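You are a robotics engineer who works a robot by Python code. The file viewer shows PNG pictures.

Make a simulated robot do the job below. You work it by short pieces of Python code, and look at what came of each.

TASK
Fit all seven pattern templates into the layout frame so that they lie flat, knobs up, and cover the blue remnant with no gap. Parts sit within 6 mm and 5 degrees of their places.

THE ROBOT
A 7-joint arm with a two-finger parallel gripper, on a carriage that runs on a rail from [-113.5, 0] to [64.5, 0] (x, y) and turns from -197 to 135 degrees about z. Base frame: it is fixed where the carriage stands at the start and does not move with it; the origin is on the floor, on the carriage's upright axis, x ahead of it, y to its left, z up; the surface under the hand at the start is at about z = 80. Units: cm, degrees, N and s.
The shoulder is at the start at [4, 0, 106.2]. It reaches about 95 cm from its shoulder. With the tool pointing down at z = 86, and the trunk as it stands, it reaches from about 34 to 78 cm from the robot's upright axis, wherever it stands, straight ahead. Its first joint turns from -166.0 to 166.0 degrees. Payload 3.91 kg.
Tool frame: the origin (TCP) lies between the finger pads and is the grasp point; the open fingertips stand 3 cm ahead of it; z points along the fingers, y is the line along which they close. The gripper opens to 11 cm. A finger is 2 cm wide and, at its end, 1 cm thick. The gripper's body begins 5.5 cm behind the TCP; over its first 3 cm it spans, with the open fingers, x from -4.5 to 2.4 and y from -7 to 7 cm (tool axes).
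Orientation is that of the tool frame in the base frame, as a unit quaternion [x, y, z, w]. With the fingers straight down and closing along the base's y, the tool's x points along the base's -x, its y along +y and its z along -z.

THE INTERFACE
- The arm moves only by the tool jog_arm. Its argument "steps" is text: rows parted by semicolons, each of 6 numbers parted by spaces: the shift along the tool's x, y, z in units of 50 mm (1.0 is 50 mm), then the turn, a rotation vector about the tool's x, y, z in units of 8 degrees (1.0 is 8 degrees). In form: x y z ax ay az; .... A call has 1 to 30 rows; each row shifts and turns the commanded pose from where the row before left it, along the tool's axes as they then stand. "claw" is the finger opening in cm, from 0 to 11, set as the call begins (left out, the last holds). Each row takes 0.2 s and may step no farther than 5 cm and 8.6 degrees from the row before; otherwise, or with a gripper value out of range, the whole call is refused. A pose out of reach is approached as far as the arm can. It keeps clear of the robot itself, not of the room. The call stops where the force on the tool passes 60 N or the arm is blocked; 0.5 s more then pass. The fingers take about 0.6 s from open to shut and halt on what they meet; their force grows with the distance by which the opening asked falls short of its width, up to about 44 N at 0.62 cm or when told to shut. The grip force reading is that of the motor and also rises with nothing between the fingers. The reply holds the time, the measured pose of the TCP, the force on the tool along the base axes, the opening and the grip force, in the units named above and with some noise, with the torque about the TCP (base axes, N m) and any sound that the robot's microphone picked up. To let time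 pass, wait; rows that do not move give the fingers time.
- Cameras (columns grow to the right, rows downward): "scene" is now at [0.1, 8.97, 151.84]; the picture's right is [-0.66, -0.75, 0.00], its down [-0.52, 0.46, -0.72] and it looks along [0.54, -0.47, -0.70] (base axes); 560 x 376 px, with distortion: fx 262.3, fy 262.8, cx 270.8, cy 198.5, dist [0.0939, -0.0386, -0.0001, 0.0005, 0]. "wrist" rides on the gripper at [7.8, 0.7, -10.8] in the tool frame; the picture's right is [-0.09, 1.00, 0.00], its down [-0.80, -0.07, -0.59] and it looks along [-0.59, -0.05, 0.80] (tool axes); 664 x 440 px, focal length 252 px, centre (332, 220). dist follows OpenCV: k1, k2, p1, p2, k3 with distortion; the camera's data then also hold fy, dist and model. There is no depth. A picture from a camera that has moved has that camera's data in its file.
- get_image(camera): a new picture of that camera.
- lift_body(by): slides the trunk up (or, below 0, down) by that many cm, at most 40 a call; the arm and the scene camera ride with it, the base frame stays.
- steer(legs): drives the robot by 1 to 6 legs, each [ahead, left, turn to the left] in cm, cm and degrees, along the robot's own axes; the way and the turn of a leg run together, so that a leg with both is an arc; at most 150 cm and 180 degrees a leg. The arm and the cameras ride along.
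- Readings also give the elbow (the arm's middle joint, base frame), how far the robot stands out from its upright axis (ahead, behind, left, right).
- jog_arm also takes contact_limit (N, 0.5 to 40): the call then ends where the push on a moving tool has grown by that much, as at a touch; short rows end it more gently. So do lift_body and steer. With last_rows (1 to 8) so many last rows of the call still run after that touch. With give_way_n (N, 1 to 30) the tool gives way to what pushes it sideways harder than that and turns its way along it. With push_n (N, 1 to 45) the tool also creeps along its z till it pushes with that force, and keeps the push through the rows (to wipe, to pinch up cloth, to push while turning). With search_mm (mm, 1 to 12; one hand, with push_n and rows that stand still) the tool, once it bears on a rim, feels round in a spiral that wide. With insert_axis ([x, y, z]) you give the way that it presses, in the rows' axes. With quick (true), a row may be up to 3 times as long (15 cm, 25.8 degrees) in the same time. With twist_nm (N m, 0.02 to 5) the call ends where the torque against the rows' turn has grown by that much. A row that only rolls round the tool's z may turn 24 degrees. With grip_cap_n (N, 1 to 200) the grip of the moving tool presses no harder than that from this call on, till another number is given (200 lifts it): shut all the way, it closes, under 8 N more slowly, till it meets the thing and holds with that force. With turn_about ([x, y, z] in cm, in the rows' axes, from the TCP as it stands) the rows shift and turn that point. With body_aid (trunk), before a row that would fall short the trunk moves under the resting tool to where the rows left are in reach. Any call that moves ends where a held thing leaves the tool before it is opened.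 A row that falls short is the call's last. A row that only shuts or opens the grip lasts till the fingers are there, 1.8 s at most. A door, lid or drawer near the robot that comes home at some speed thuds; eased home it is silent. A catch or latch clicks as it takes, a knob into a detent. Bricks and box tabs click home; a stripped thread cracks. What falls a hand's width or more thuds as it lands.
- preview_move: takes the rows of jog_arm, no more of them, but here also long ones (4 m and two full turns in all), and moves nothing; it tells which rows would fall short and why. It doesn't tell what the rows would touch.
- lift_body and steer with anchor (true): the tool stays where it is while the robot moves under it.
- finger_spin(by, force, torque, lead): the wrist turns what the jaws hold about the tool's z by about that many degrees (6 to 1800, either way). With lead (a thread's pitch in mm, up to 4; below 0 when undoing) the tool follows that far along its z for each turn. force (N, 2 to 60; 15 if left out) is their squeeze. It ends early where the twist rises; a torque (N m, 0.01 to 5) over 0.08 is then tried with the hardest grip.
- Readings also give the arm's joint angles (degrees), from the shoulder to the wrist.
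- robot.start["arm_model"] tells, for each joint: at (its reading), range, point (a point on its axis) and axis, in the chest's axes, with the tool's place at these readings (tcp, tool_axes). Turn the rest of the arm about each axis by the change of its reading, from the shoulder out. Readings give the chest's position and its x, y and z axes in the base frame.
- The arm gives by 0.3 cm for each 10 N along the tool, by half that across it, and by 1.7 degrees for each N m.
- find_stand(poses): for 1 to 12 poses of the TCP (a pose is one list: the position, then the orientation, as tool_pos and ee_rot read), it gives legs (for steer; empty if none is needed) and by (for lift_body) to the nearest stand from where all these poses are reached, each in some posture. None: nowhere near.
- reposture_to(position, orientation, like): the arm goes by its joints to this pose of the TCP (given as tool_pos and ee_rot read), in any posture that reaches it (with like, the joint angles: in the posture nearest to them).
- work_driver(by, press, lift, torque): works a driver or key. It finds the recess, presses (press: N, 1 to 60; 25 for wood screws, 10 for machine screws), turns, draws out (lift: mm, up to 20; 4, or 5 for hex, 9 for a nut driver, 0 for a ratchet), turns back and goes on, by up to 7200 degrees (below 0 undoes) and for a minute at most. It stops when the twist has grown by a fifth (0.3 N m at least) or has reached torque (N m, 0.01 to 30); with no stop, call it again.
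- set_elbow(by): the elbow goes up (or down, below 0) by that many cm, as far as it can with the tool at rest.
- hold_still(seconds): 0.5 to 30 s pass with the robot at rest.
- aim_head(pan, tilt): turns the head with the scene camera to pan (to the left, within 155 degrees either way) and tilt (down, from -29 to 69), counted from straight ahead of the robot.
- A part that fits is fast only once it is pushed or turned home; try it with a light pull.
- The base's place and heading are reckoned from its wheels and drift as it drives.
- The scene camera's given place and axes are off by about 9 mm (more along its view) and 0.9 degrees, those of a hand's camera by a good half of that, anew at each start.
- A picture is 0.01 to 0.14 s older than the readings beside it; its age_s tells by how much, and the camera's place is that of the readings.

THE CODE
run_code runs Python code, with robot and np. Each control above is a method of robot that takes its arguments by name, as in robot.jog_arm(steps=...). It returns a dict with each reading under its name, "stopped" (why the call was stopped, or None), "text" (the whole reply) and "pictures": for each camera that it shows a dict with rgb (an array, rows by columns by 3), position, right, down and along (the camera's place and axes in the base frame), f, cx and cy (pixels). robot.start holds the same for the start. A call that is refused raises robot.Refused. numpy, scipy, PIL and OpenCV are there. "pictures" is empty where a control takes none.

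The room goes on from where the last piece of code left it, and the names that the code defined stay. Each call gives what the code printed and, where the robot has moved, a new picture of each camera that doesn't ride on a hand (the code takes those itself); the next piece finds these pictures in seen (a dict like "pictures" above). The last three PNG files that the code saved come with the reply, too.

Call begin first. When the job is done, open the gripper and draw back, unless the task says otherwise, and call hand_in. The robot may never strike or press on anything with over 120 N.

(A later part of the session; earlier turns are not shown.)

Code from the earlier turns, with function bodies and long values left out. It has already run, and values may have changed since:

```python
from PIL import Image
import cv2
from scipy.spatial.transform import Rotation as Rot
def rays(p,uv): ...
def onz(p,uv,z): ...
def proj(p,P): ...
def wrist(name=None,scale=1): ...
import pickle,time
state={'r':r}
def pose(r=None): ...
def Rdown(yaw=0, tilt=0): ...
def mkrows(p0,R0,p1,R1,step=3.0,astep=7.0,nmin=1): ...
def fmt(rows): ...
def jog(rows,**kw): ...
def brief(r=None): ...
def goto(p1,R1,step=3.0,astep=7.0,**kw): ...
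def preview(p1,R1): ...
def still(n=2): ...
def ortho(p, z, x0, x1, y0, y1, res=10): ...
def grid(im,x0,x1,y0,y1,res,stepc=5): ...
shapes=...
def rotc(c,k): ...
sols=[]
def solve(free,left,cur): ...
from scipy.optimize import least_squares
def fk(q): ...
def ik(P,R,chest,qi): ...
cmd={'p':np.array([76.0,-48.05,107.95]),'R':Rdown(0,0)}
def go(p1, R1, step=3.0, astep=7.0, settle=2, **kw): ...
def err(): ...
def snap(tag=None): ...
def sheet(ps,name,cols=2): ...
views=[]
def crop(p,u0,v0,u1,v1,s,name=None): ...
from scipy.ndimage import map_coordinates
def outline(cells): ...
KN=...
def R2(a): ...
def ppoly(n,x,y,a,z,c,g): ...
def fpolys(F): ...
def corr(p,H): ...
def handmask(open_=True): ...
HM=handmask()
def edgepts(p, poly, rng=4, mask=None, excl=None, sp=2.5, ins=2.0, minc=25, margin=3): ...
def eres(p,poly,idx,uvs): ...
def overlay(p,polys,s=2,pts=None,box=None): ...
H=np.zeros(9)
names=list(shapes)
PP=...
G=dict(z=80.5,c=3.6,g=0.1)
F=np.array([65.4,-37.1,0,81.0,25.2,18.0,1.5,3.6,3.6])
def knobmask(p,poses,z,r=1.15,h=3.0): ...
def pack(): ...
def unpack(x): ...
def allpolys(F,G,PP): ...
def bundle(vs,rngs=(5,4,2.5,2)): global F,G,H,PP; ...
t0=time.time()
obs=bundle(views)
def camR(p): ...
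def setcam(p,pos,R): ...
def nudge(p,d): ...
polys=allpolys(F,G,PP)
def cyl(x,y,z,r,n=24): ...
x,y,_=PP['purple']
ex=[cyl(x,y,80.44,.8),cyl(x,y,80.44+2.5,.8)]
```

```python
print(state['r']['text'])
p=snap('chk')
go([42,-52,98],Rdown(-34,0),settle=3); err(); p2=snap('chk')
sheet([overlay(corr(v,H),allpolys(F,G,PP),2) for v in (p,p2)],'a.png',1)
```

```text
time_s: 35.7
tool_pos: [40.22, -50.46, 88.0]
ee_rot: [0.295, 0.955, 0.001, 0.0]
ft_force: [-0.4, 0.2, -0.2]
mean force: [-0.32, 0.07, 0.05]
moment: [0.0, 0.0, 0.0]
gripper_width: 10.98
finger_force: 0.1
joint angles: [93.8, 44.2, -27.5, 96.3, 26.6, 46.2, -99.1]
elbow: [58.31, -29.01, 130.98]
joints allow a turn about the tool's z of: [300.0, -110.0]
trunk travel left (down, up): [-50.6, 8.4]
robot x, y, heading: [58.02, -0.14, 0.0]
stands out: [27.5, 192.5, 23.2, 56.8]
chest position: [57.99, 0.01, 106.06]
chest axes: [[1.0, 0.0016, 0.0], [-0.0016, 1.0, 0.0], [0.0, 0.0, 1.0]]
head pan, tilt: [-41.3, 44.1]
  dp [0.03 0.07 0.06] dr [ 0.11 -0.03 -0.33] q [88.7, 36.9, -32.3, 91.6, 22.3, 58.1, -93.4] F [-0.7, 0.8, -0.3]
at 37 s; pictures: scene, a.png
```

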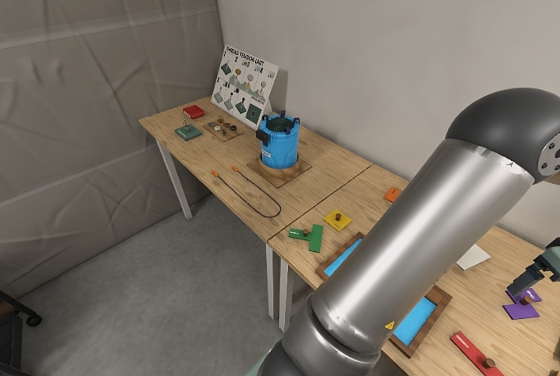

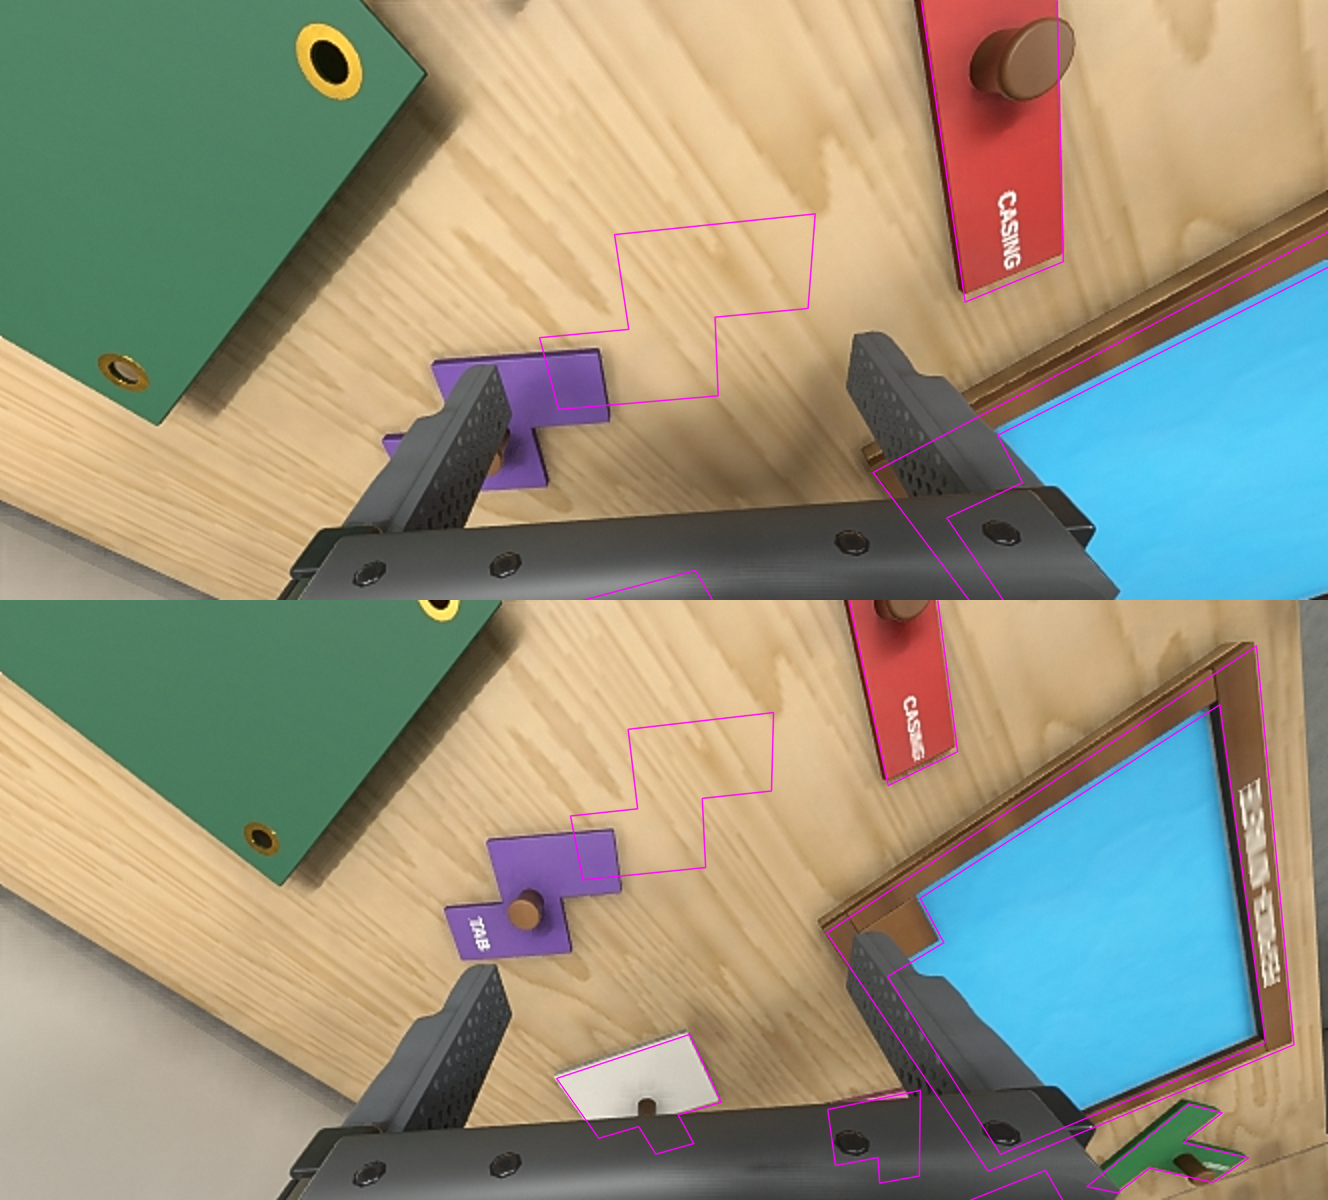

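```python
TH=[0.3]
def edgepts(p,poly,rng=4,mask=None,sp=2.5,ins=2.0,minc=22,margin=3):
    img=p['rgb'].astype(np.float32); out=[]
    uv=proj(p,poly); n=len(poly)
    dep=(poly-p['position'])@p['along']
    if dep.min()<1: return out
    ts=np.arange(-rng-ins,rng+2.5,0.25); tg=ts[2:-2]; ok=np.abs(tg)<=rng
    for i in range(n):
        a,b=uv[i],uv[(i+1)%n]; Ld=np.linalg.norm(b-a)
        if Ld<2*margin+2 or Ld>3000: continue
        d=(b-a)/Ld; nr=np.array([-d[1],d[0]])
        A,Bq=poly[i],poly[(i+1)%n]; e=Bq-A; o3=np.array([e[1],-e[0],0]); o3/=np.linalg.norm(o3)
        if (proj(p,(A+Bq)/2+o3*0.1)[0]-proj(p,(A+Bq)/2)[0])@nr<0: nr=-nr
        C=a+np.arange(margin,Ld-margin,sp)[:,None]*d
        Q=C[:,None,:]+ts[None,:,None]*nr
        good=(Q[...,0].min(1)>1)&(Q[...,0].max(1)<662)&(Q[...,1].min(1)>1)&(Q[...,1].max(1)<438)
        C=C[good];Q=Q[good]
        if len(C) and mask is not None:
            qi=np.round(Q).astype(int); good=~mask[qi[...,1],qi[...,0]].any(1); C=C[good];Q=Q[good]
        if not len(C): continue
        pr=np.stack([map_coordinates(img[...,k],[Q[...,1],Q[...,0]],order=1) for k in range(3)],-1)
        GR=np.linalg.norm(pr[:,4:]-pr[:,:-4],axis=2)
        for c,gr in zip(C,GR):
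            if gr[ok].max()<minc: continue
            th=max(minc,TH[0]*gr[ok].max())
            cand=np.nonzero(ok[1:-1]&(gr[1:-1]>=th)&(gr[1:-1]>=gr[:-2])&(gr[1:-1]>=gr[2:]))[0]+1
            if not len(cand): continue
            j=cand[0]; lo=max(0,j-3); hi=min(len(gr),j+4)
            w_=np.clip(gr[lo:hi]-0.6*gr[j],0,None)
            out.append((i,c+nr*(w_@tg[lo:hi]/w_.sum())))
    return out
def colmask(rgb,n):
    h,s,v=[a.astype(int) for a in cv2.split(cv2.cvtColor(rgb,cv2.COLOR_RGB2HSV))]
    return {'purple':(h>122)&(h<148)&(s>60)&(v>70),'red':((h<5)|(h>174))&(s>130)&(v>110),'pink':(h>152)&(h<176)&(s>45)&(s<150)&(v>130),
     'white':(s<32)&(v>195),'orange':(h>7)&(h<16)&(s>175)&(v>150),'yellow':(h>20)&(h<32)&(s>170)&(v>130),'green':(h>55)&(h<80)&(s>100)&(v>60),'blue':(h>90)&(h<108)&(s>100)&(v>120)}[n]
def coarse(p,n,init,z,rad=12,arng=30,mask=None):
    res=5; x,y,a=init
    B=(x-rad-9,x+rad+9,y-rad-9,y+rad+9)
    m=colmask(p['rgb'],n).astype(np.float32)*2-1
    m[(HM if mask is None else mask)>0]=0
    o=ortho({**p,'rgb':m},z,*B,res); best=None
    for da in np.arange(-arng,arng+.1,2):
        t=np.zeros((18*res+1,18*res+1),np.float32)
        P=ppoly(n,0,0,a+da,0,G['c'],G['g'])
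        cv2.fillPoly(t,[np.round(np.c_[P[:,0]*res+9*res,9*res-P[:,1]*res]*16).astype(np.int32)],1,cv2.LINE_8,4)
        t=t-0.7*(cv2.dilate(t,np.ones((5,5)))-t)
        sc=cv2.matchTemplate(o,t,cv2.TM_CCORR); j,i=np.unravel_index(sc.argmax(),sc.shape)
        if best is None or sc[j,i]>best[0]: best=(sc[j,i],B[0]+i/res+9,B[3]-j/res-9,a+da)
    return list(best[1:])
def fitpoly(p,fun,x0,mask,rngs=(5,3,2),prior=None,minpts=10):
    x=np.array(x0,float)
    for rng in rngs:
        ob=[]
        for k,P in enumerate(fun(x)):
            e=edgepts(p,P,rng,mask)
            if len(e)>2: ob.append((k,np.array([a for a,b in e]),np.array([b for a,b in e])))
        if sum(len(o[1]) for o in ob)<minpts: return None,None,None
        def f(x):
            Ps=fun(x); r=[eres(p,Ps[k],idx,uv) for k,idx,uv in ob]
            if prior is not None: r.append((x-x0)/np.array(prior))
            return np.concatenate(r)
        s=least_squares(f,x,loss='soft_l1' if rng>3 else 'cauchy',f_scale=0.4); x=s.x
    return x,(len(s.fun),round(float(np.median(np.abs(s.fun))),2)),np.vstack([o[2] for o in ob])
def fitpiece(p,n,init,z,freez=False,mask=None,rngs=(5,3,2)):
    m=(HM if mask is None else mask)|knobmask(p,{n:init},z,1.15,2.5)
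    if freez: return fitpoly(p,lambda x:[ppoly(n,*x,G['c'],G['g'])],list(init)+[z],m,rngs)
    return fitpoly(p,lambda x:[ppoly(n,*x,z,G['c'],G['g'])],list(init),m,rngs)
pa=corr(p2,H); c0=coarse(pa,'purple',PP['purple'],80.44); print(c0, fitpiece(pa,'purple',c0,80.44,True)[:2])
state['r']=robot.hold_still(seconds=2)
pb=corr(snap('chk'),H); x,q,pts=fitpiece(pb,'purple',c0,80.44,True); print(x,q)
PP['purple']=list(x[:3])
go([x[0],x[1],89],Rdown(x[2]-0.4),settle=3); err()
pb=corr(snap('chk'),H); x,q,pts=fitpiece(pb,'purple',PP['purple'],80.44,True); print(x,q)
Image.fromarray(overlay(pb,[ppoly('purple',*x,G['c'],G['g']),ppoly('purple',*x[:3],x[3]-0.5,G['c'],G['g']),cyl(x[0],x[1],x[3],.8),cyl(x[0],x[1],x[3]+2.2,.9)],7,pts,box=(245,80,425,215))).save('a.png')
```

```text
[np.float64(39.33502742261012), np.float64(-59.970508257586616), np.float64(-33.54335588093819)] (array([ 39.32471836, -60.16952457, -34.66256796,  80.25991514]), (93, 0.31))
[ 39.33470885 -60.19524666 -34.83430344  80.18205711] (93, 0.31)
  dp [-0.02  0.08  0.04] dr [-0.18 -0.18 -0.04] q [95.3, 55.1, -27.7, 72.0, 26.7, 59.0, -91.2] F [-0.1, -0.1, -0.1]
[ 39.33644022 -60.07464762 -34.61684163  80.31182392] (158, 0.23)
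at 41 s; pictures: scene, a.png
```

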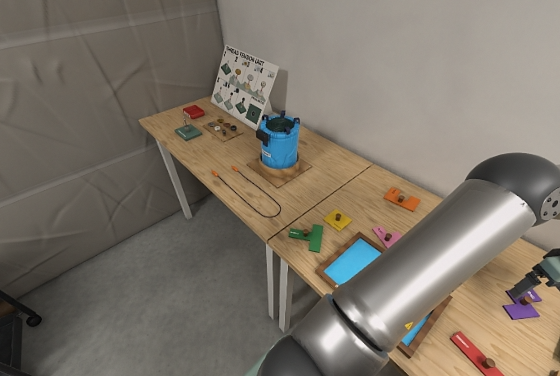

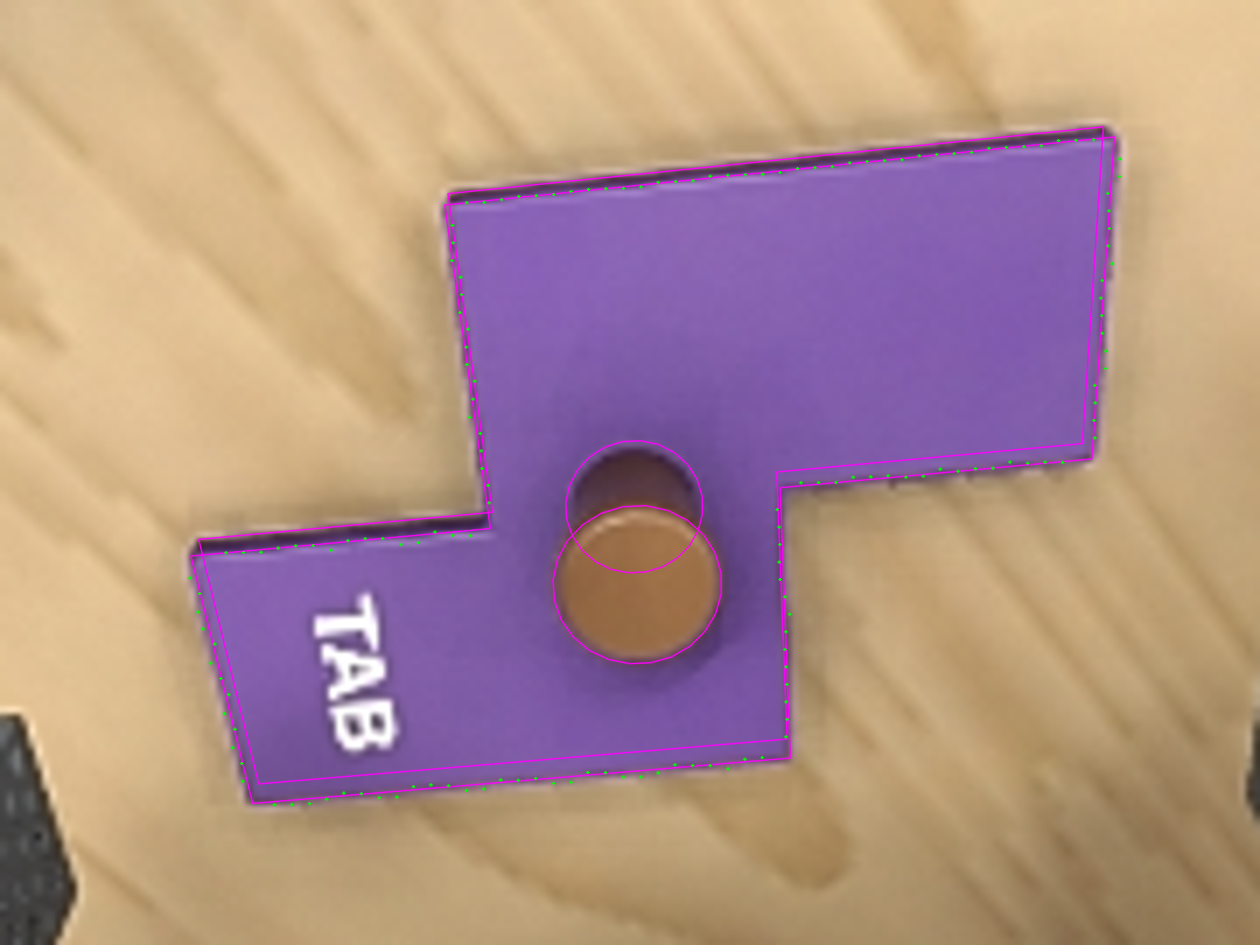

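```python
def mount():
    ts=[];rs=[]
    for v in views:
        Rt=Rot.from_quat(v['tq']); ts.append(Rt.inv().apply(v['position']-v['tp'])); rs.append((Rt.inv()*camR(v)).as_quat())
    return np.mean(ts,0),Rot.from_quat(rs).mean()
Mt,Mr=mount(); print(Mt,np.degrees(Mr.as_rotvec()))
def toolof(v):
    R=camR(v)*Mr.inv(); return v['position']-R.apply(Mt),R
def toolcam(v):
    # corrected camera expressed in the tool frame
    return corr(setcam(v,Mt,Mr),H)
def fingerpolys(w):
    out=[]
    for s in (-1,1):
        out.append(np.array([[1,s*w/2,3],[-1,s*w/2,3],[-1,s*w/2,-1],[1,s*w/2,-1]]))
        out.append(np.array([[1,s*w/2,3],[1,s*(w/2+1),3],[1,s*(w/2+1),-1],[1,s*w/2,-1]]))
    return out
v_open=views[-1]
r=jog([np.zeros(6)]*4,claw=1.8); brief()
v=snap('chk')
Image.fromarray(overlay(toolcam(v),fingerpolys(r['gripper_width']),6,box=(230,130,440,280))).save('a.png')
Image.fromarray(overlay(toolcam(v_open),fingerpolys(10.98),4,box=(170,130,510,280))).save('b.png')
```

```text
[  7.75338685   0.64547476 -10.83849121] [-27.61443208 -30.12225515  91.4724982 ]
t 42.6 pos [ 39.29 -60.09  89.03] rpy [ -0.04  -0.25 -35.28] F [-0.1, 0.3, 0.1] w 1.83 0.1 q [95.3, 55.1, -27.7, 72.1, 26.7, 59.0, -91.2] stop None
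at 43 s; pictures: scene, a.png, b.png
```

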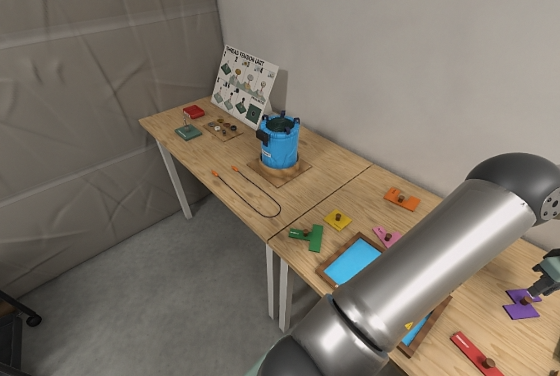

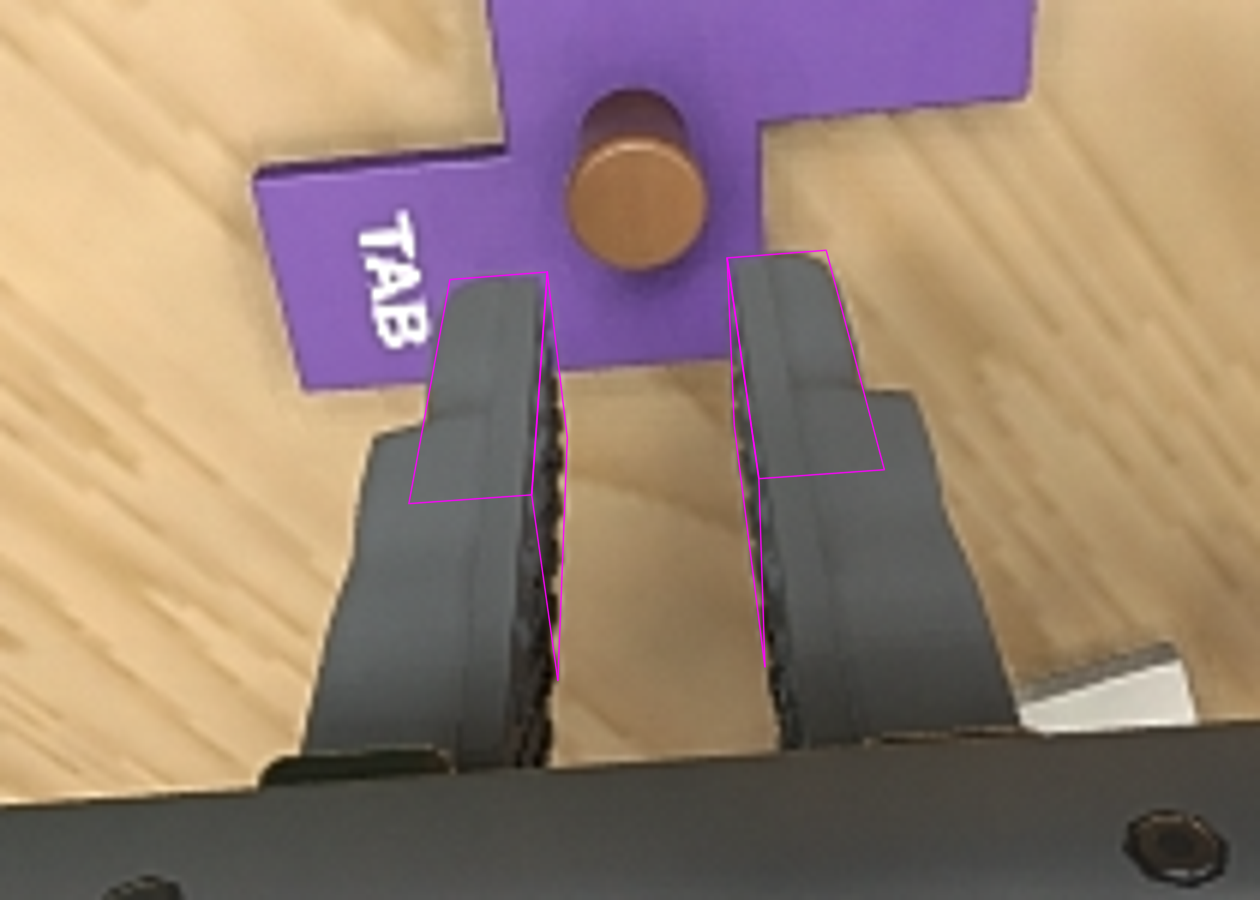

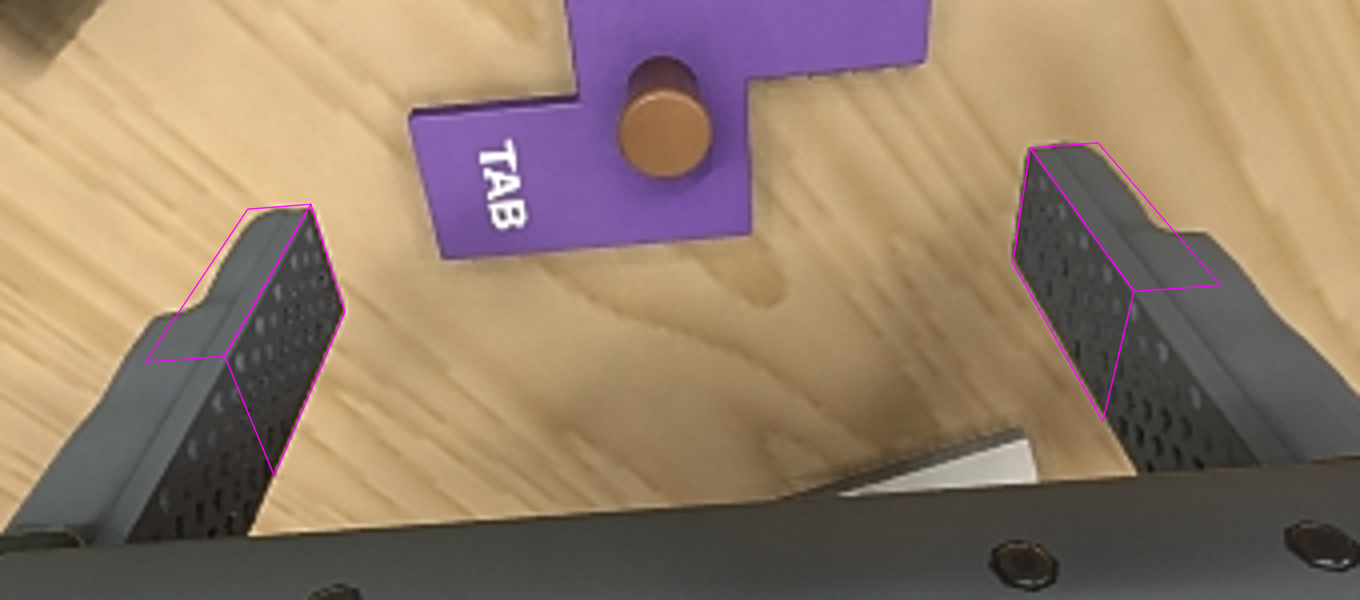

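```python
def hmask(w):
    tc=toolcam(views[-1]); m=np.zeros((440,664),np.uint8)
    for s in (-1,1):
        for (t,za,zb) in ((1.05,3.05,0),(1.7,0.6,-3),(1.9,-3,-5.5)):
            P=np.array([[x,s*(w/2+y),z] for x in(-1.1,1.1) for y in(-0.05,t) for z in(za,zb)])
            cv2.fillConvexPoly(m,cv2.convexHull(np.round(proj(tc,P)).astype(np.int32)),1)
    cv2.fillPoly(m,[np.array([(60,440),(125,322),(145,263),(265,253),(520,240),(548,245),(565,300),(664,420),(664,440)])],1)
    return cv2.dilate(m,np.ones((3,3),np.uint8))
def width(): return state['r']['gripper_width']
def cmdyaw(): return (cmd['R']*Rot.from_quat([0,1,0,0]).inv()).as_euler('zyx',degrees=True)[0]
def go(p1,R1=None,step=3.0,astep=7.0,settle=2,**kw):
    p1=np.array(p1,float); R1=cmd['R'] if R1 is None else R1
    rows=mkrows(cmd['p'],cmd['R'],p1,R1,step,astep)+[np.zeros(6)]*settle
    turning=(cmd['R'].inv()*R1).magnitude()>0.02
    for i in range(0,len(rows),30):
        r=jog(rows[i:i+30],**kw)
        if r['stopped'] or 'short' in r['text']:
            print('STOPPED:',r['stopped'],'|',r['text'].split('\n')[0] if r['stopped'] else r['text']); pp,RR=pose(r); cmd['p']=pp
            if turning: cmd['R']=RR
            return r
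    cmd['p'],cmd['R']=p1,R1
    return r
def cmdcam(v):
    # corrected camera, placed by the commanded tool pose
    Rc=Rot.from_quat(v['cq'])
    return corr(setcam(v,v['cp']+Rc.apply(Mt),Rc*Mr),H)
def locate(n,wide=False,show=None):
    v=snap(n); p=cmdcam(v); m=hmask(width())
    c0=coarse(p,n,PP[n],80.4,12 if wide else 3,40 if wide else 8,m)
    x,q,pts=fitpiece(p,n,c0,80.4,True,m)
    print(n,'at',x.round(2),q,'shift',(x[:3]-PP[n]).round(2))
    moved=np.linalg.norm(x[:2]-PP[n][:2]); PP[n]=list(x[:3])
    if show: Image.fromarray(overlay(p,[ppoly(n,*x,G['c'],G['g']),cyl(x[0],x[1],x[3]+2.2,.9)],3,pts,box=(130,20,540,290))).save(show)
    return x,moved
jog([np.zeros(6)]*3,claw=4.5)
x,mv=locate('purple',True)
go([x[0],x[1],86.3],Rdown(x[2]-0.4),step=2,settle=3); err()
x,mv=locate('purple',True,'a.png')
if mv<0.4:
    go([x[0],x[1],83.9],step=1,settle=2,contact_limit=6); err()
    x,mv=locate('purple',False,'b.png')
```

```text
purple at [ 39.29 -60.19 -34.68  80.15] (141, 0.21) shift [-0.04  0.01  0.15]
  dp [0.02 0.16 0.05] dr [-0.18 -0.18 -0.2 ] q [95.9, 57.3, -26.7, 72.3, 27.3, 56.5, -91.7] F [0.6, 0.9, -0.1]
purple at [ 39.35 -60.21 -34.45  80.23] (139, 0.25) shift [ 0.06 -0.02  0.23]
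  dp [ 0.08  0.05 -0.01] dr [-0.18 -0.18 -0.2 ] q [96.3, 59.3, -25.8, 72.2, 27.8, 54.4, -91.9] F [0.1, -0.1, 0.9]
purple at [ 39.28 -60.15 -34.65  80.31] (147, 0.32) shift [-0.06  0.06 -0.2 ]
at 46 s; pictures: scene, a.png, b.png
```

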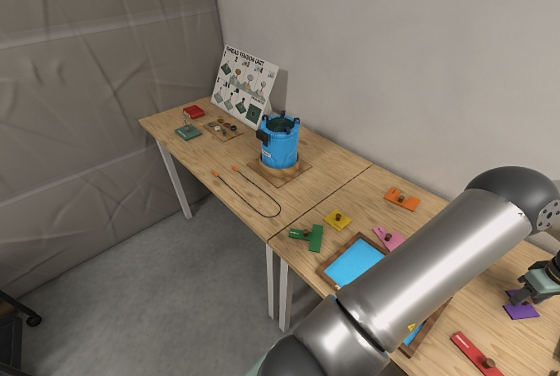

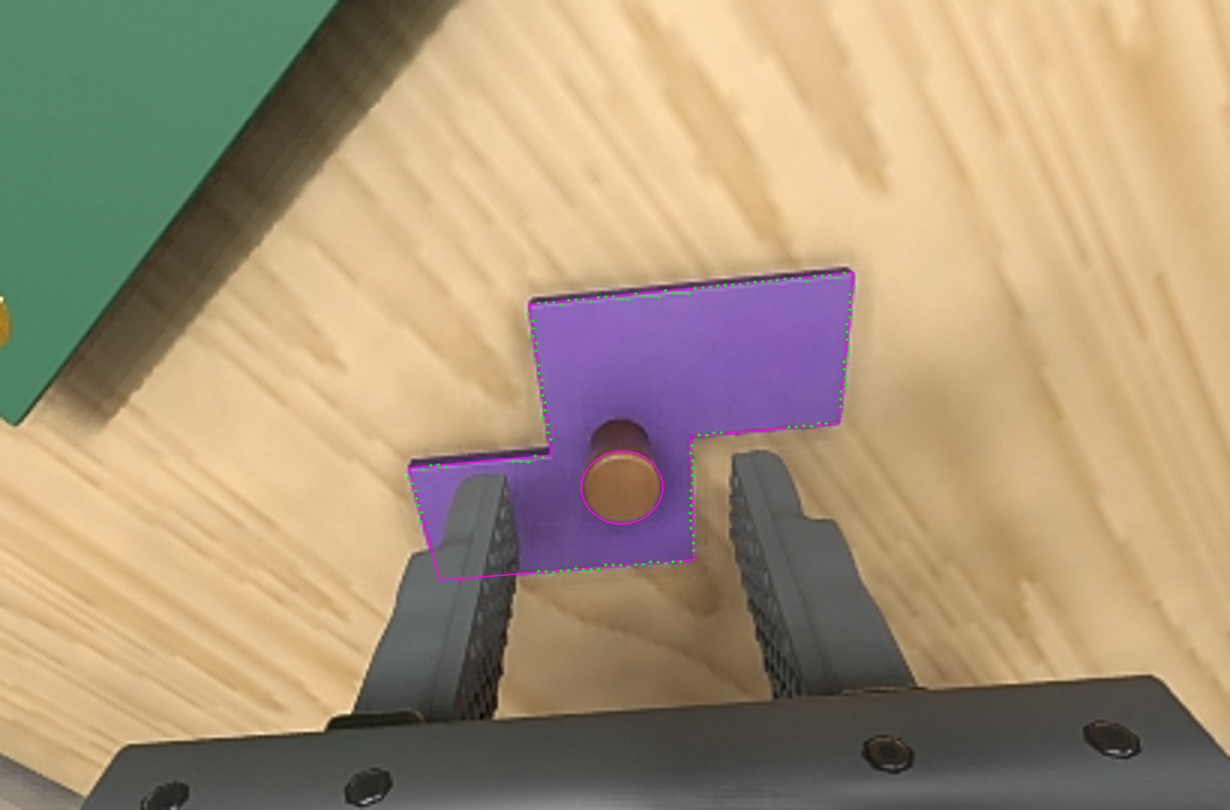

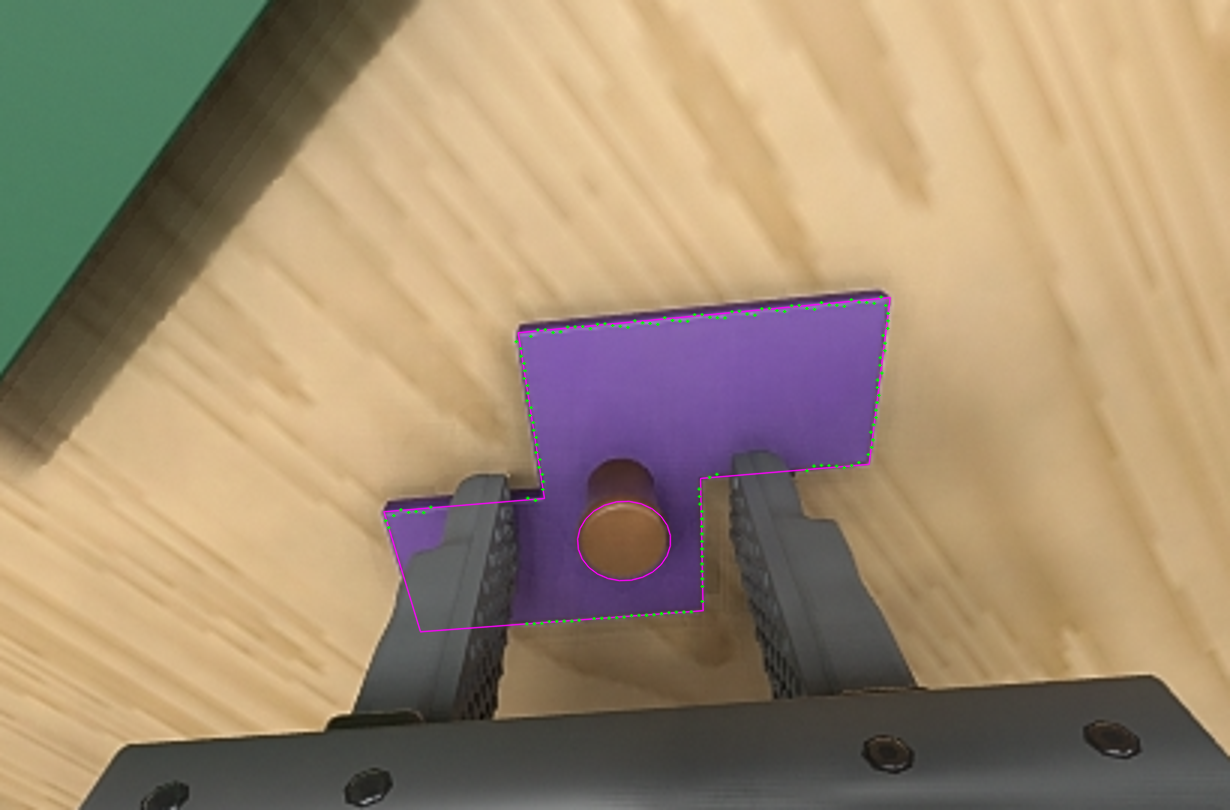

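```python
R0=Rdown(0)
def handcam(v): return corr(setcam(v,R0.apply(Mt),R0*Mr),H)
def hpoly(n,x):
    P=ppoly(n,0,0,x[2],0,G['c'],G['g'])
    if len(x)>4: P=Rot.from_rotvec(np.radians([x[4],x[5],0])).apply(P)
    return P+[x[0],x[1],x[3]]
def inhand(n,init,show=None,v=None,pr=True):
    v=v or snap(n); p=handcam(v)
    m=hmask(width())|knobmask(p,{n:init[:3]},init[3],1.1,2.3)
    x4,q4,pts=fitpoly(p,lambda x:[hpoly(n,x)],init[:4],m)
    x6,q6,_=fitpoly(p,lambda x:[hpoly(n,x)],list(x4)+[0,0],m,rngs=(2.5,))
    if pr: print('in hand',x4.round(2),q4,'6dof',x6.round(2),q6)
    if show: Image.fromarray(overlay(p,[hpoly(n,x4)],3,pts,box=(130,20,540,290))).save(show)
    return x4,x6
go([x[0],x[1],83.85],settle=1)
jog([np.zeros(6)]*4,claw=0); brief()
h0=[0,0,PP['purple'][2]-cmdyaw(),-3.55]
h,h6=inhand('purple',h0,'a.png')
go(cmd['p']+[0,0,5.5],step=1.5,settle=3); brief()
h,h6=inhand('purple',h,'b.png')
```

```text
t 48.1 pos [ 39.29 -60.13  83.85] rpy [ -0.04  -0.25 -35.28] F [-0.7, -0.3, -0.5] w 1.53 44.5 q [96.3, 59.3, -25.8, 72.3, 27.8, 54.3, -92.0] stop None
in hand [ 0.01  0.    0.6  -3.61] (137, 0.45) 6dof [-0.01  0.    0.22 -3.6  -0.98  0.37] (138, 0.24)
t 49.6 pos [ 39.37 -60.09  89.37] rpy [ -0.04  -0.25 -35.28] F [-0.5, -0.3, 0.3] w 1.53 44.4 q [94.9, 54.9, -28.6, 72.1, 27.3, 59.5, -91.7] stop None
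in hand [-0.02 -0.02  0.51 -3.57] (145, 0.39) 6dof [-0.02  0.02  0.43 -3.55 -1.35  0.16] (144, 0.34)
at 50 s; pictures: scene, a.png, b.png
```

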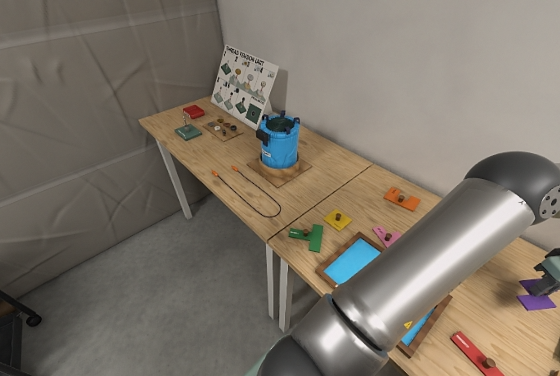

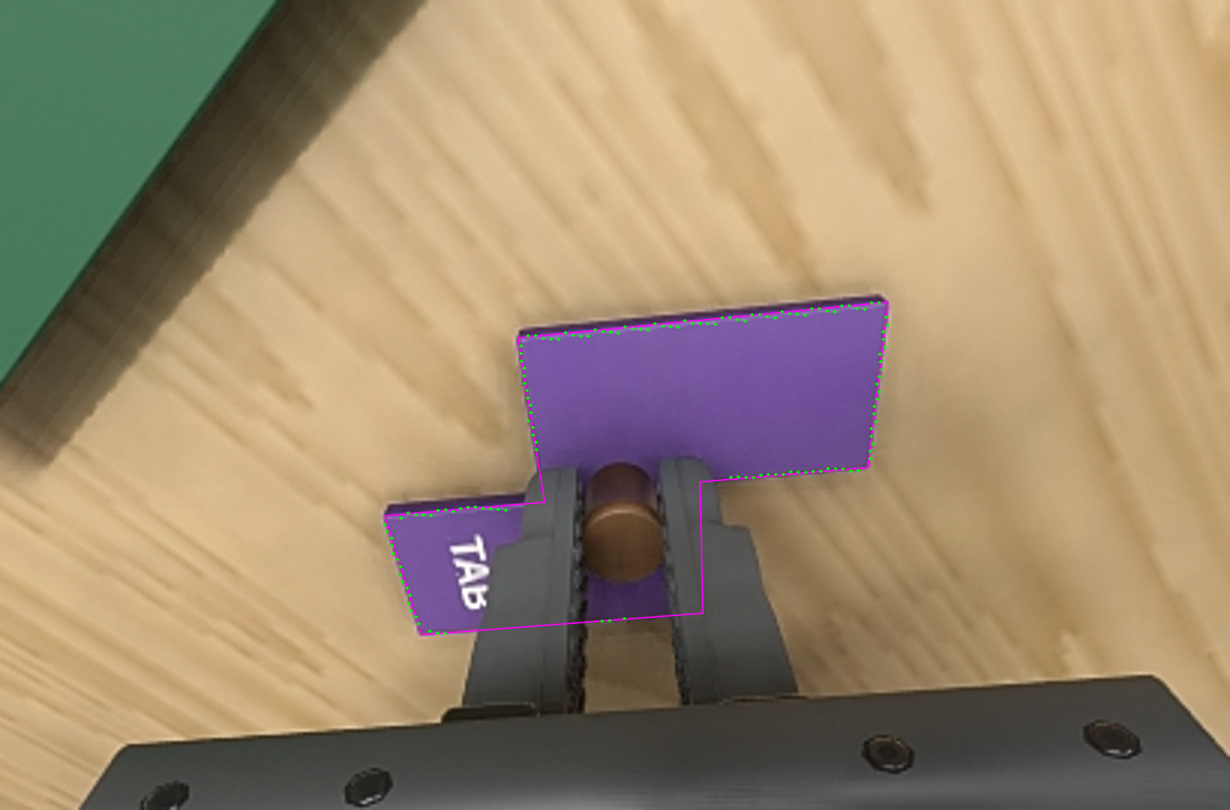

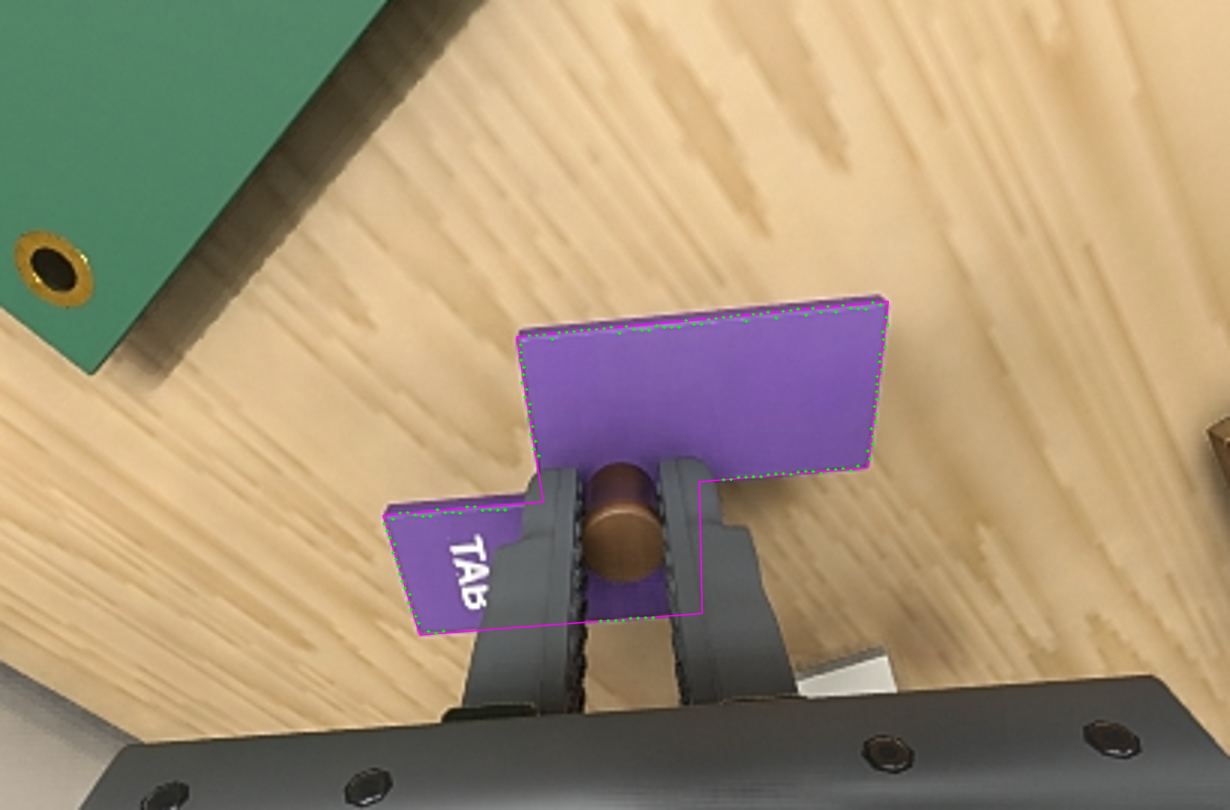

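```python
def edgepts(p,poly,rng=4,mask=None,sp=2.5,ins=2.0,minc=22,margin=3,thick=0.45):
    img=p['rgb'].astype(np.float32); out=[]
    uv=proj(p,poly); n=len(poly)
    dep=(poly-p['position'])@p['along']
    ts=np.arange(-rng-ins,rng+2.5,0.25); tg=ts[2:-2]; ok=np.abs(tg)<=rng
    for i in range(n):
        if min(dep[i],dep[(i+1)%n])<1: continue
        a,b=uv[i],uv[(i+1)%n]; Ld=np.linalg.norm(b-a)
        if Ld<2*margin+2 or Ld>5000: continue
        d=(b-a)/Ld; nr=np.array([-d[1],d[0]])
        A,Bq=poly[i],poly[(i+1)%n]; e=Bq-A; o3=np.array([e[1],-e[0],0]); o3/=np.linalg.norm(o3)
        mid=(A+Bq)/2; um=proj(p,mid)[0]
        if (proj(p,mid+o3*0.1)[0]-um)@nr<0: nr=-nr
        side=(proj(p,mid-[0,0,thick])[0]-um)@nr
        C=a+np.arange(margin,Ld-margin,sp)[:,None]*d
        Q=C[:,None,:]+ts[None,:,None]*nr
        good=(Q[...,0].min(1)>1)&(Q[...,0].max(1)<662)&(Q[...,1].min(1)>1)&(Q[...,1].max(1)<438)
        C=C[good];Q=Q[good]
        if len(C) and mask is not None:
            qi=np.round(Q).astype(int); good=~mask[qi[...,1],qi[...,0]].any(1); C=C[good];Q=Q[good]
        if not len(C): continue
        pr=np.stack([map_coordinates(img[...,k],[Q[...,1],Q[...,0]],order=1) for k in range(3)],-1)
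        D=pr[:,4:]-pr[:,:-4]
        if side>0.9: GR=np.clip(-D.sum(2)/1.7,0,None); mc=minc*0.6
        else: GR=np.linalg.norm(D,axis=2); mc=minc
        for c,gr in zip(C,GR):
            if gr[ok].max()<mc: continue
            th=max(mc,0.55*gr[ok].max())
            cand=np.nonzero(ok[1:-1]&(gr[1:-1]>=th)&(gr[1:-1]>=gr[:-2])&(gr[1:-1]>=gr[2:]))[0]+1
            if not len(cand): continue
            j=cand[0]; lo=max(0,j-3); hi=min(len(gr),j+4)
            w_=np.clip(gr[lo:hi]-0.6*gr[j],0,None)
            out.append((i,c+nr*(w_@tg[lo:hi]/w_.sum())))
    return out
sol=sols[0]
def tcell(n):
    k,cs=sol[n]
    c=np.array(shapes[n])+0.5; off=(np.array(KN[n])-c.mean(0))@R2(90*k).T
    return (np.array(list(cs))+0.5).mean(0)+off, 90*k
def target(n,F_=None):
    F_=F if F_ is None else F_
    c,a=tcell(n); q=(c/[7,5]-0.5)*F_[4:6]
    return np.r_[F_[:2]+R2(F_[2])@q,a+F_[2]]
for n in names: print(n,tcell(n),target(n).round(2))
h,h6=inhand('purple',h,None,views[-1])
t=target('purple')
go([t[0],t[1],89.5],Rdown(t[2]-h[2]),step=2.5,astep=5,settle=3); err()
v1=snap('fr')
go([t[0],t[1],86.0],step=1.5,settle=3); err()
v2=snap('fr')
h,h6=inhand('purple',h,None,v2)
sheet([overlay(cmdcam(v),fpolys(F),2) for v in (v1,v2)],'a.png',1)
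```

```text
red (array([5. , 0.5]), 0) [ 70.8  -44.28   0.38]
purple (array([1. , 1.5]), 0) [ 56.48 -40.8    0.38]
pink (array([5.5, 3.5]), 180) [ 72.51 -33.55 180.38]
white (array([1.5, 3.5]), 270) [ 58.22 -33.64 270.38]
orange (array([3.5, 3.5]), 90) [ 65.36 -33.6   90.38]
yellow (array([6., 2.]), 0) [ 74.33 -38.89   0.38]
green (array([3.5, 1.5]), 0) [ 65.41 -40.74   0.38]
in hand [-0.04 -0.02  0.41 -3.52] (146, 0.16) 6dof [-0.05 -0.02  0.53 -3.51  0.25  0.51] (146, 0.15)
  dp [ 0.09 -0.01 -0.06] dr [ 0.11 -0.11 -0.31] q [79.8, 26.5, -20.9, 124.1, 17.5, 32.3, -113.2] F [-0.3, -0.3, 0.4]
  dp [-0.11 -0.03 -0.03] dr [ 0.11 -0.11 -0.31] q [82.5, 30.9, -17.9, 124.4, 20.2, 27.5, -115.7] F [-0.2, 1.1, -0.4]
in hand [-0.03 -0.    0.42 -3.54] (145, 0.13) 6dof [-0.04 -0.    0.39 -3.54 -0.16  0.21] (145, 0.14)
at 54 s; pictures: scene, a.png
```

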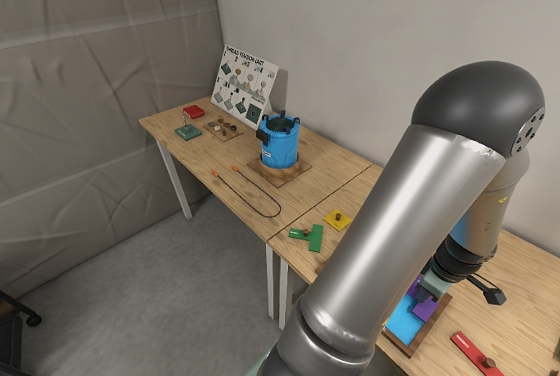

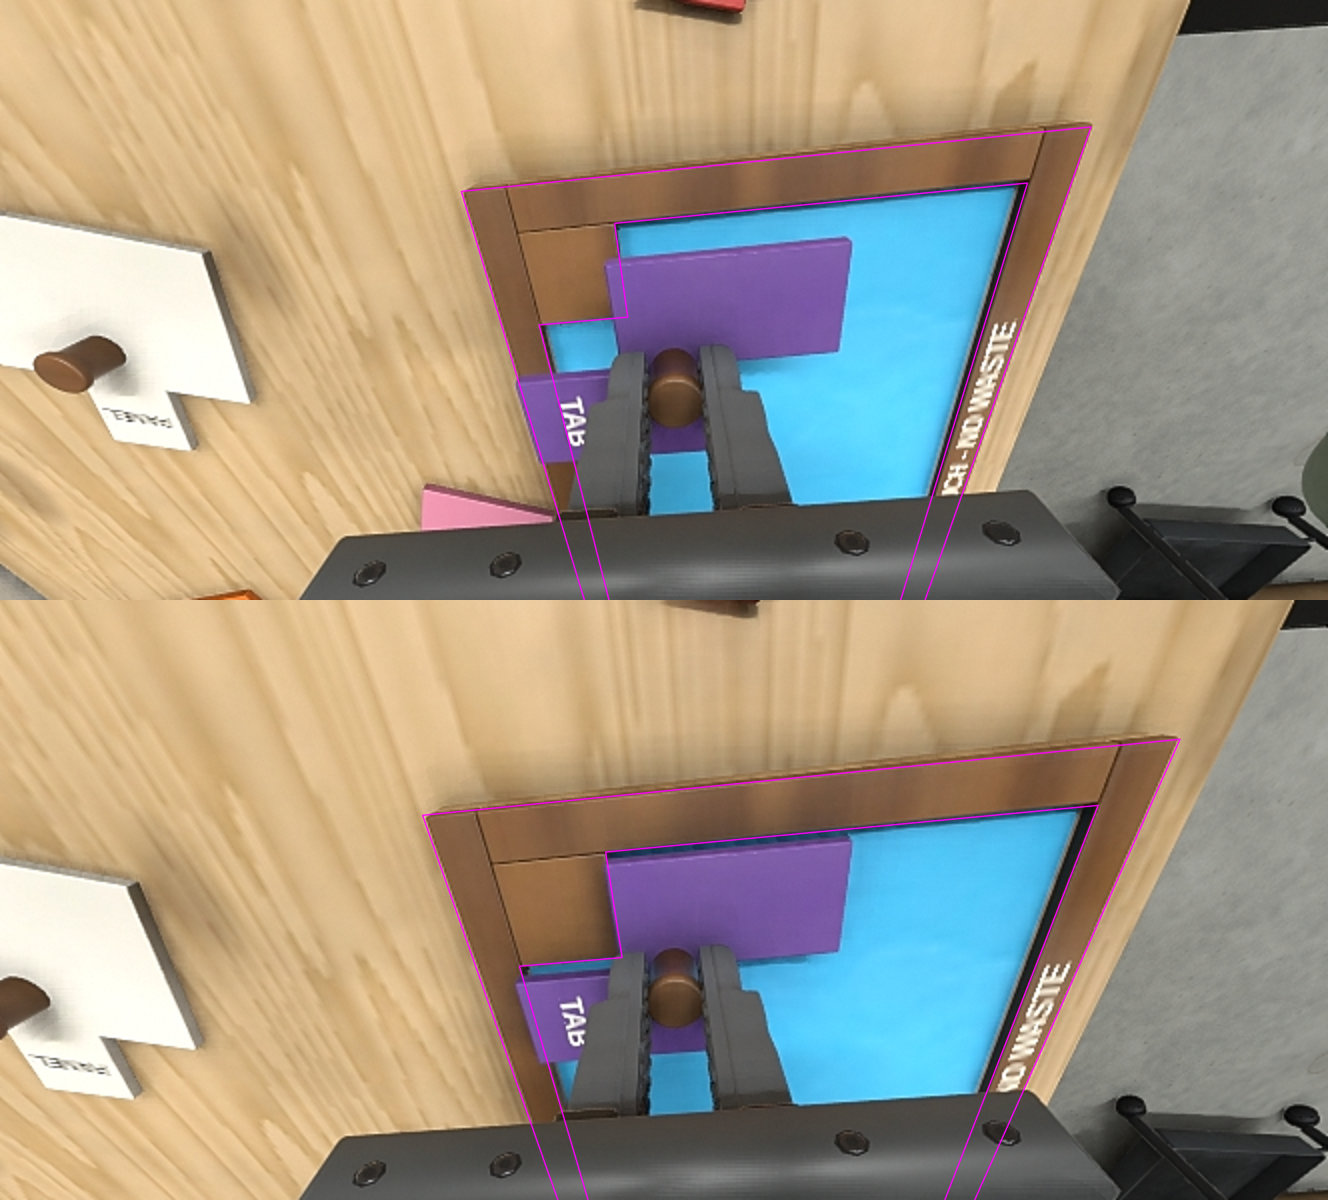

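```python
def heldmask(v,n,h,grow=2):
    p=handcam(v); m=np.zeros((440,664),np.uint8); P=hpoly(n,h)
    for dz in (0,-.25,-.5):
        cv2.fillPoly(m,[np.round(proj(p,P+[0,0,dz])).astype(np.int32)],1)
    m|=knobmask(p,{n:h[:3]},h[3],1.1,2.3)
    return cv2.dilate(m,np.ones((2*grow+1,2*grow+1),np.uint8))
mh=hmask(1.5)|heldmask(v2,'purple',h)
PPold=dict(PP); PPb=dict(PP); PPb['purple']=[40.34,-50.57,-33.54]
vs=[(v,HM,names) for v in views[:10]]+[(v,mh,['white','pink']) for v in (v1,v2)]
def bundle2(vs,H,F,G,PP,rngs=(5,3,2)):
    D=np.zeros((len(vs),6))
    for rng in rngs:
        obs=[]; polys=allpolys(F,G,PP)
        for vi,(v,m,ns) in enumerate(vs):
            p=nudge(corr(v,H),D[vi]); m=m|knobmask(p,PP,G['z'],1.1,2.4)
            for k,P in enumerate(polys):
                if k>=2 and names[k-2] not in ns: continue
                e=edgepts(p,P,rng,m,sp=4,thick=0.45 if k>=2 else 0.8)
                if len(e)>3: obs.append((vi,k,np.array([a for a,b in e]),np.array([b for a,b in e])))
        x0=np.r_[H,F,G['z'],G['c'],G['g'],np.concatenate([PP[n] for n in names]),D.ravel()]
        def f(x):
            H_,F_,G_,PP_=unpack(x); D_=x[42:].reshape(-1,6); polys=allpolys(F_,G_,PP_); ps=[nudge(corr(v[0],H_),d) for v,d in zip(vs,D_)]
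            r=np.concatenate([eres(ps[vi],polys[k],idx,uv) for vi,k,idx,uv in obs])
            r=np.sign(r)*0.4*np.sqrt(np.log1p((r/0.4)**2))
            return np.r_[r,H_/np.array([.5,.5,.5,.6,.6,.6,.15,.15,.15]),(D_/[.08,.08,.08,.12,.12,.12]).ravel()]
        s=least_squares(f,x0,x_scale='jac',max_nfev=15)
        H,F,G,PP=unpack(s.x); D=s.x[42:].reshape(-1,6); print(rng,len(s.fun),np.median(np.abs(s.fun)).round(3))
    print('H',H.round(3));print('F',F.round(3));print({k:round(float(v),3) for k,v in G.items()});print({n:np.round(v,2).tolist() for n,v in PP.items()}); print(D.round(2))
    return H,F,G,PP
Hb,Fb,Gb,PPb=bundle2(vs,H,F,G,PPb)
```

```text
5 4785 0.166
3 4876 0.153
2 4956 0.146
H [-0.359  0.083 -0.391  0.158  0.209  0.169 -0.029  0.036  0.045]
F [ 65.41  -37.065   0.099  81.353  25.327  18.162   1.501   3.601   3.595]
{'z': 80.421, 'c': 3.605, 'g': 0.086}
{'red': [39.97, -37.9, -12.9], 'purple': [40.01, -50.48, -33.65], 'pink': [72.3, -52.09, -23.12], 'white': [56.08, -65.49, -17.21], 'orange': [78.5, -70.49, 8.57], 'yellow': [87.77, -47.1, 0.11], 'green': [90.51, -33.99, 34.38]}
[[ 0.06 -0.05 -0.04  0.01 -0.02  0.03]
 [ 0.01 -0.07 -0.02 -0.05 -0.03  0.03]
 [ 0.01  0.06  0.06  0.01  0.03 -0.02]
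 [-0.04  0.02  0.04  0.01  0.01  0.06]
 [-0.02  0.05  0.04  0.03  0.03 -0.03]
 [-0.02  0.02  0.    0.03  0.09 -0.01]
 [ 0.01 -0.03 -0.    0.02 -0.01 -0.06]
 [-0.06 -0.03  0.02  0.02  0.03  0.04]
 [ 0.06  0.02 -0.08  0.02 -0.06  0.03]
 [-0.02  0.03  0.02  0.09  0.   -0.05]
 [-0.01  0.01  0.04  0.03 -0.01 -0.02]
 [ 0.01 -0.03 -0.08  0.04  0.02  0.04]]
at 54 s; pictures: none, as the robot has not moved
```

```python
H,F,G=Hb,Fb,Gb
for n in names:
    if n!='purple': PP[n]=PPb[n]
G['c']=3.6; G['g']=0.08
def target(n,F_=None):
    F_=F if F_ is None else F_
    c,a=tcell(n); q=(c-[3.5,2.5])*3.6
    return np.r_[F_[:2]+R2(F_[2])@q,a+F_[2]]
placed={}   # name -> (dx,dy,da) from the nominal place, frame axes
ZP=[-0.35]  # placed piece top relative to rim top
def placedpose(n,F_):
    t=target(n,F_); d=placed[n]; return list(np.r_[t[:2]+R2(F_[2])@np.array(d[:2]),t[2]+d[2]])
def fitframe(v,mask,F0=None,dof6=False):
    p=cmdcam(v); F0=F if F0 is None else F0
    mask=mask|knobmask(p,{n:placedpose(n,F0) for n in placed},F0[3]+ZP[0],1.1,2.4)
    x,q,pts=fitpoly(p,lambda x:fpolys(np.r_[x[:4],F[4:]]),F0[:4],mask,rngs=(5,3,2),prior=[.5,.5,1,.3])
    return np.r_[x,F[4:]],q,pts
def heldworld(h):
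    yw=cmdyaw(); return np.r_[cmd['p'][:2]+R2(yw)@h[:2],h[2]+yw,cmd['p'][2]+h[3]]
def measure(n,h,show=None,box=(130,20,540,290),s=3):
    v=snap('pl'); h,h6=inhand(n,h,None,v)
    Fv,q,pts=fitframe(v,hmask(width())|heldmask(v,n,h))
    w=heldworld(h); t=target(n,Fv)
    d=np.r_[R2(-Fv[2])@(w[:2]-t[:2]),(w[2]-t[2]+180)%360-180]
    print('frame',Fv[:4].round(2),q,'| piece off nominal',d.round(2),'top over rim %.2f'%(w[3]-Fv[3]))
    if show:
        p=cmdcam(v)
        Image.fromarray(overlay(p,fpolys(Fv)+[ppoly(n,*w,G['c'],G['g'])],s,pts,box=box)).save(show)
    return h,d,Fv
def correct(d,want=(0,0,0),z=None,**kw):
    e=np.array(want)-d
    go(np.r_[cmd['p'][:2]+e[:2],cmd['p'][2] if z is None else z],Rdown(cmdyaw()+e[2]),step=1,settle=3,**kw)
h,d,Fv=measure('purple',h)
correct(d,(0,0,0),z=85.7)
h,d,Fv=measure('purple',h,'a.png',box=(200,50,620,290))
```

```text
in hand [-0.07  0.02  0.2  -3.5 ] (146, 0.13) 6dof [-0.07  0.02  0.16 -3.5  -0.13  0.14] (145, 0.13)
frame [ 65.49 -37.05   0.46  81.3 ] (391, 0.11) | piece off nominal [-0.11 -0.07 -0.29] top over rim 1.19
in hand [-0.07  0.02  0.2  -3.5 ] (146, 0.14) 6dof [-0.07  0.02  0.14 -3.5  -0.24  0.15] (146, 0.13)
frame [ 65.43 -37.06   0.24  81.33] (401, 0.14) | piece off nominal [ 0.07 -0.02  0.23] top over rim 0.86
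at 55 s; pictures: scene, a.png
```

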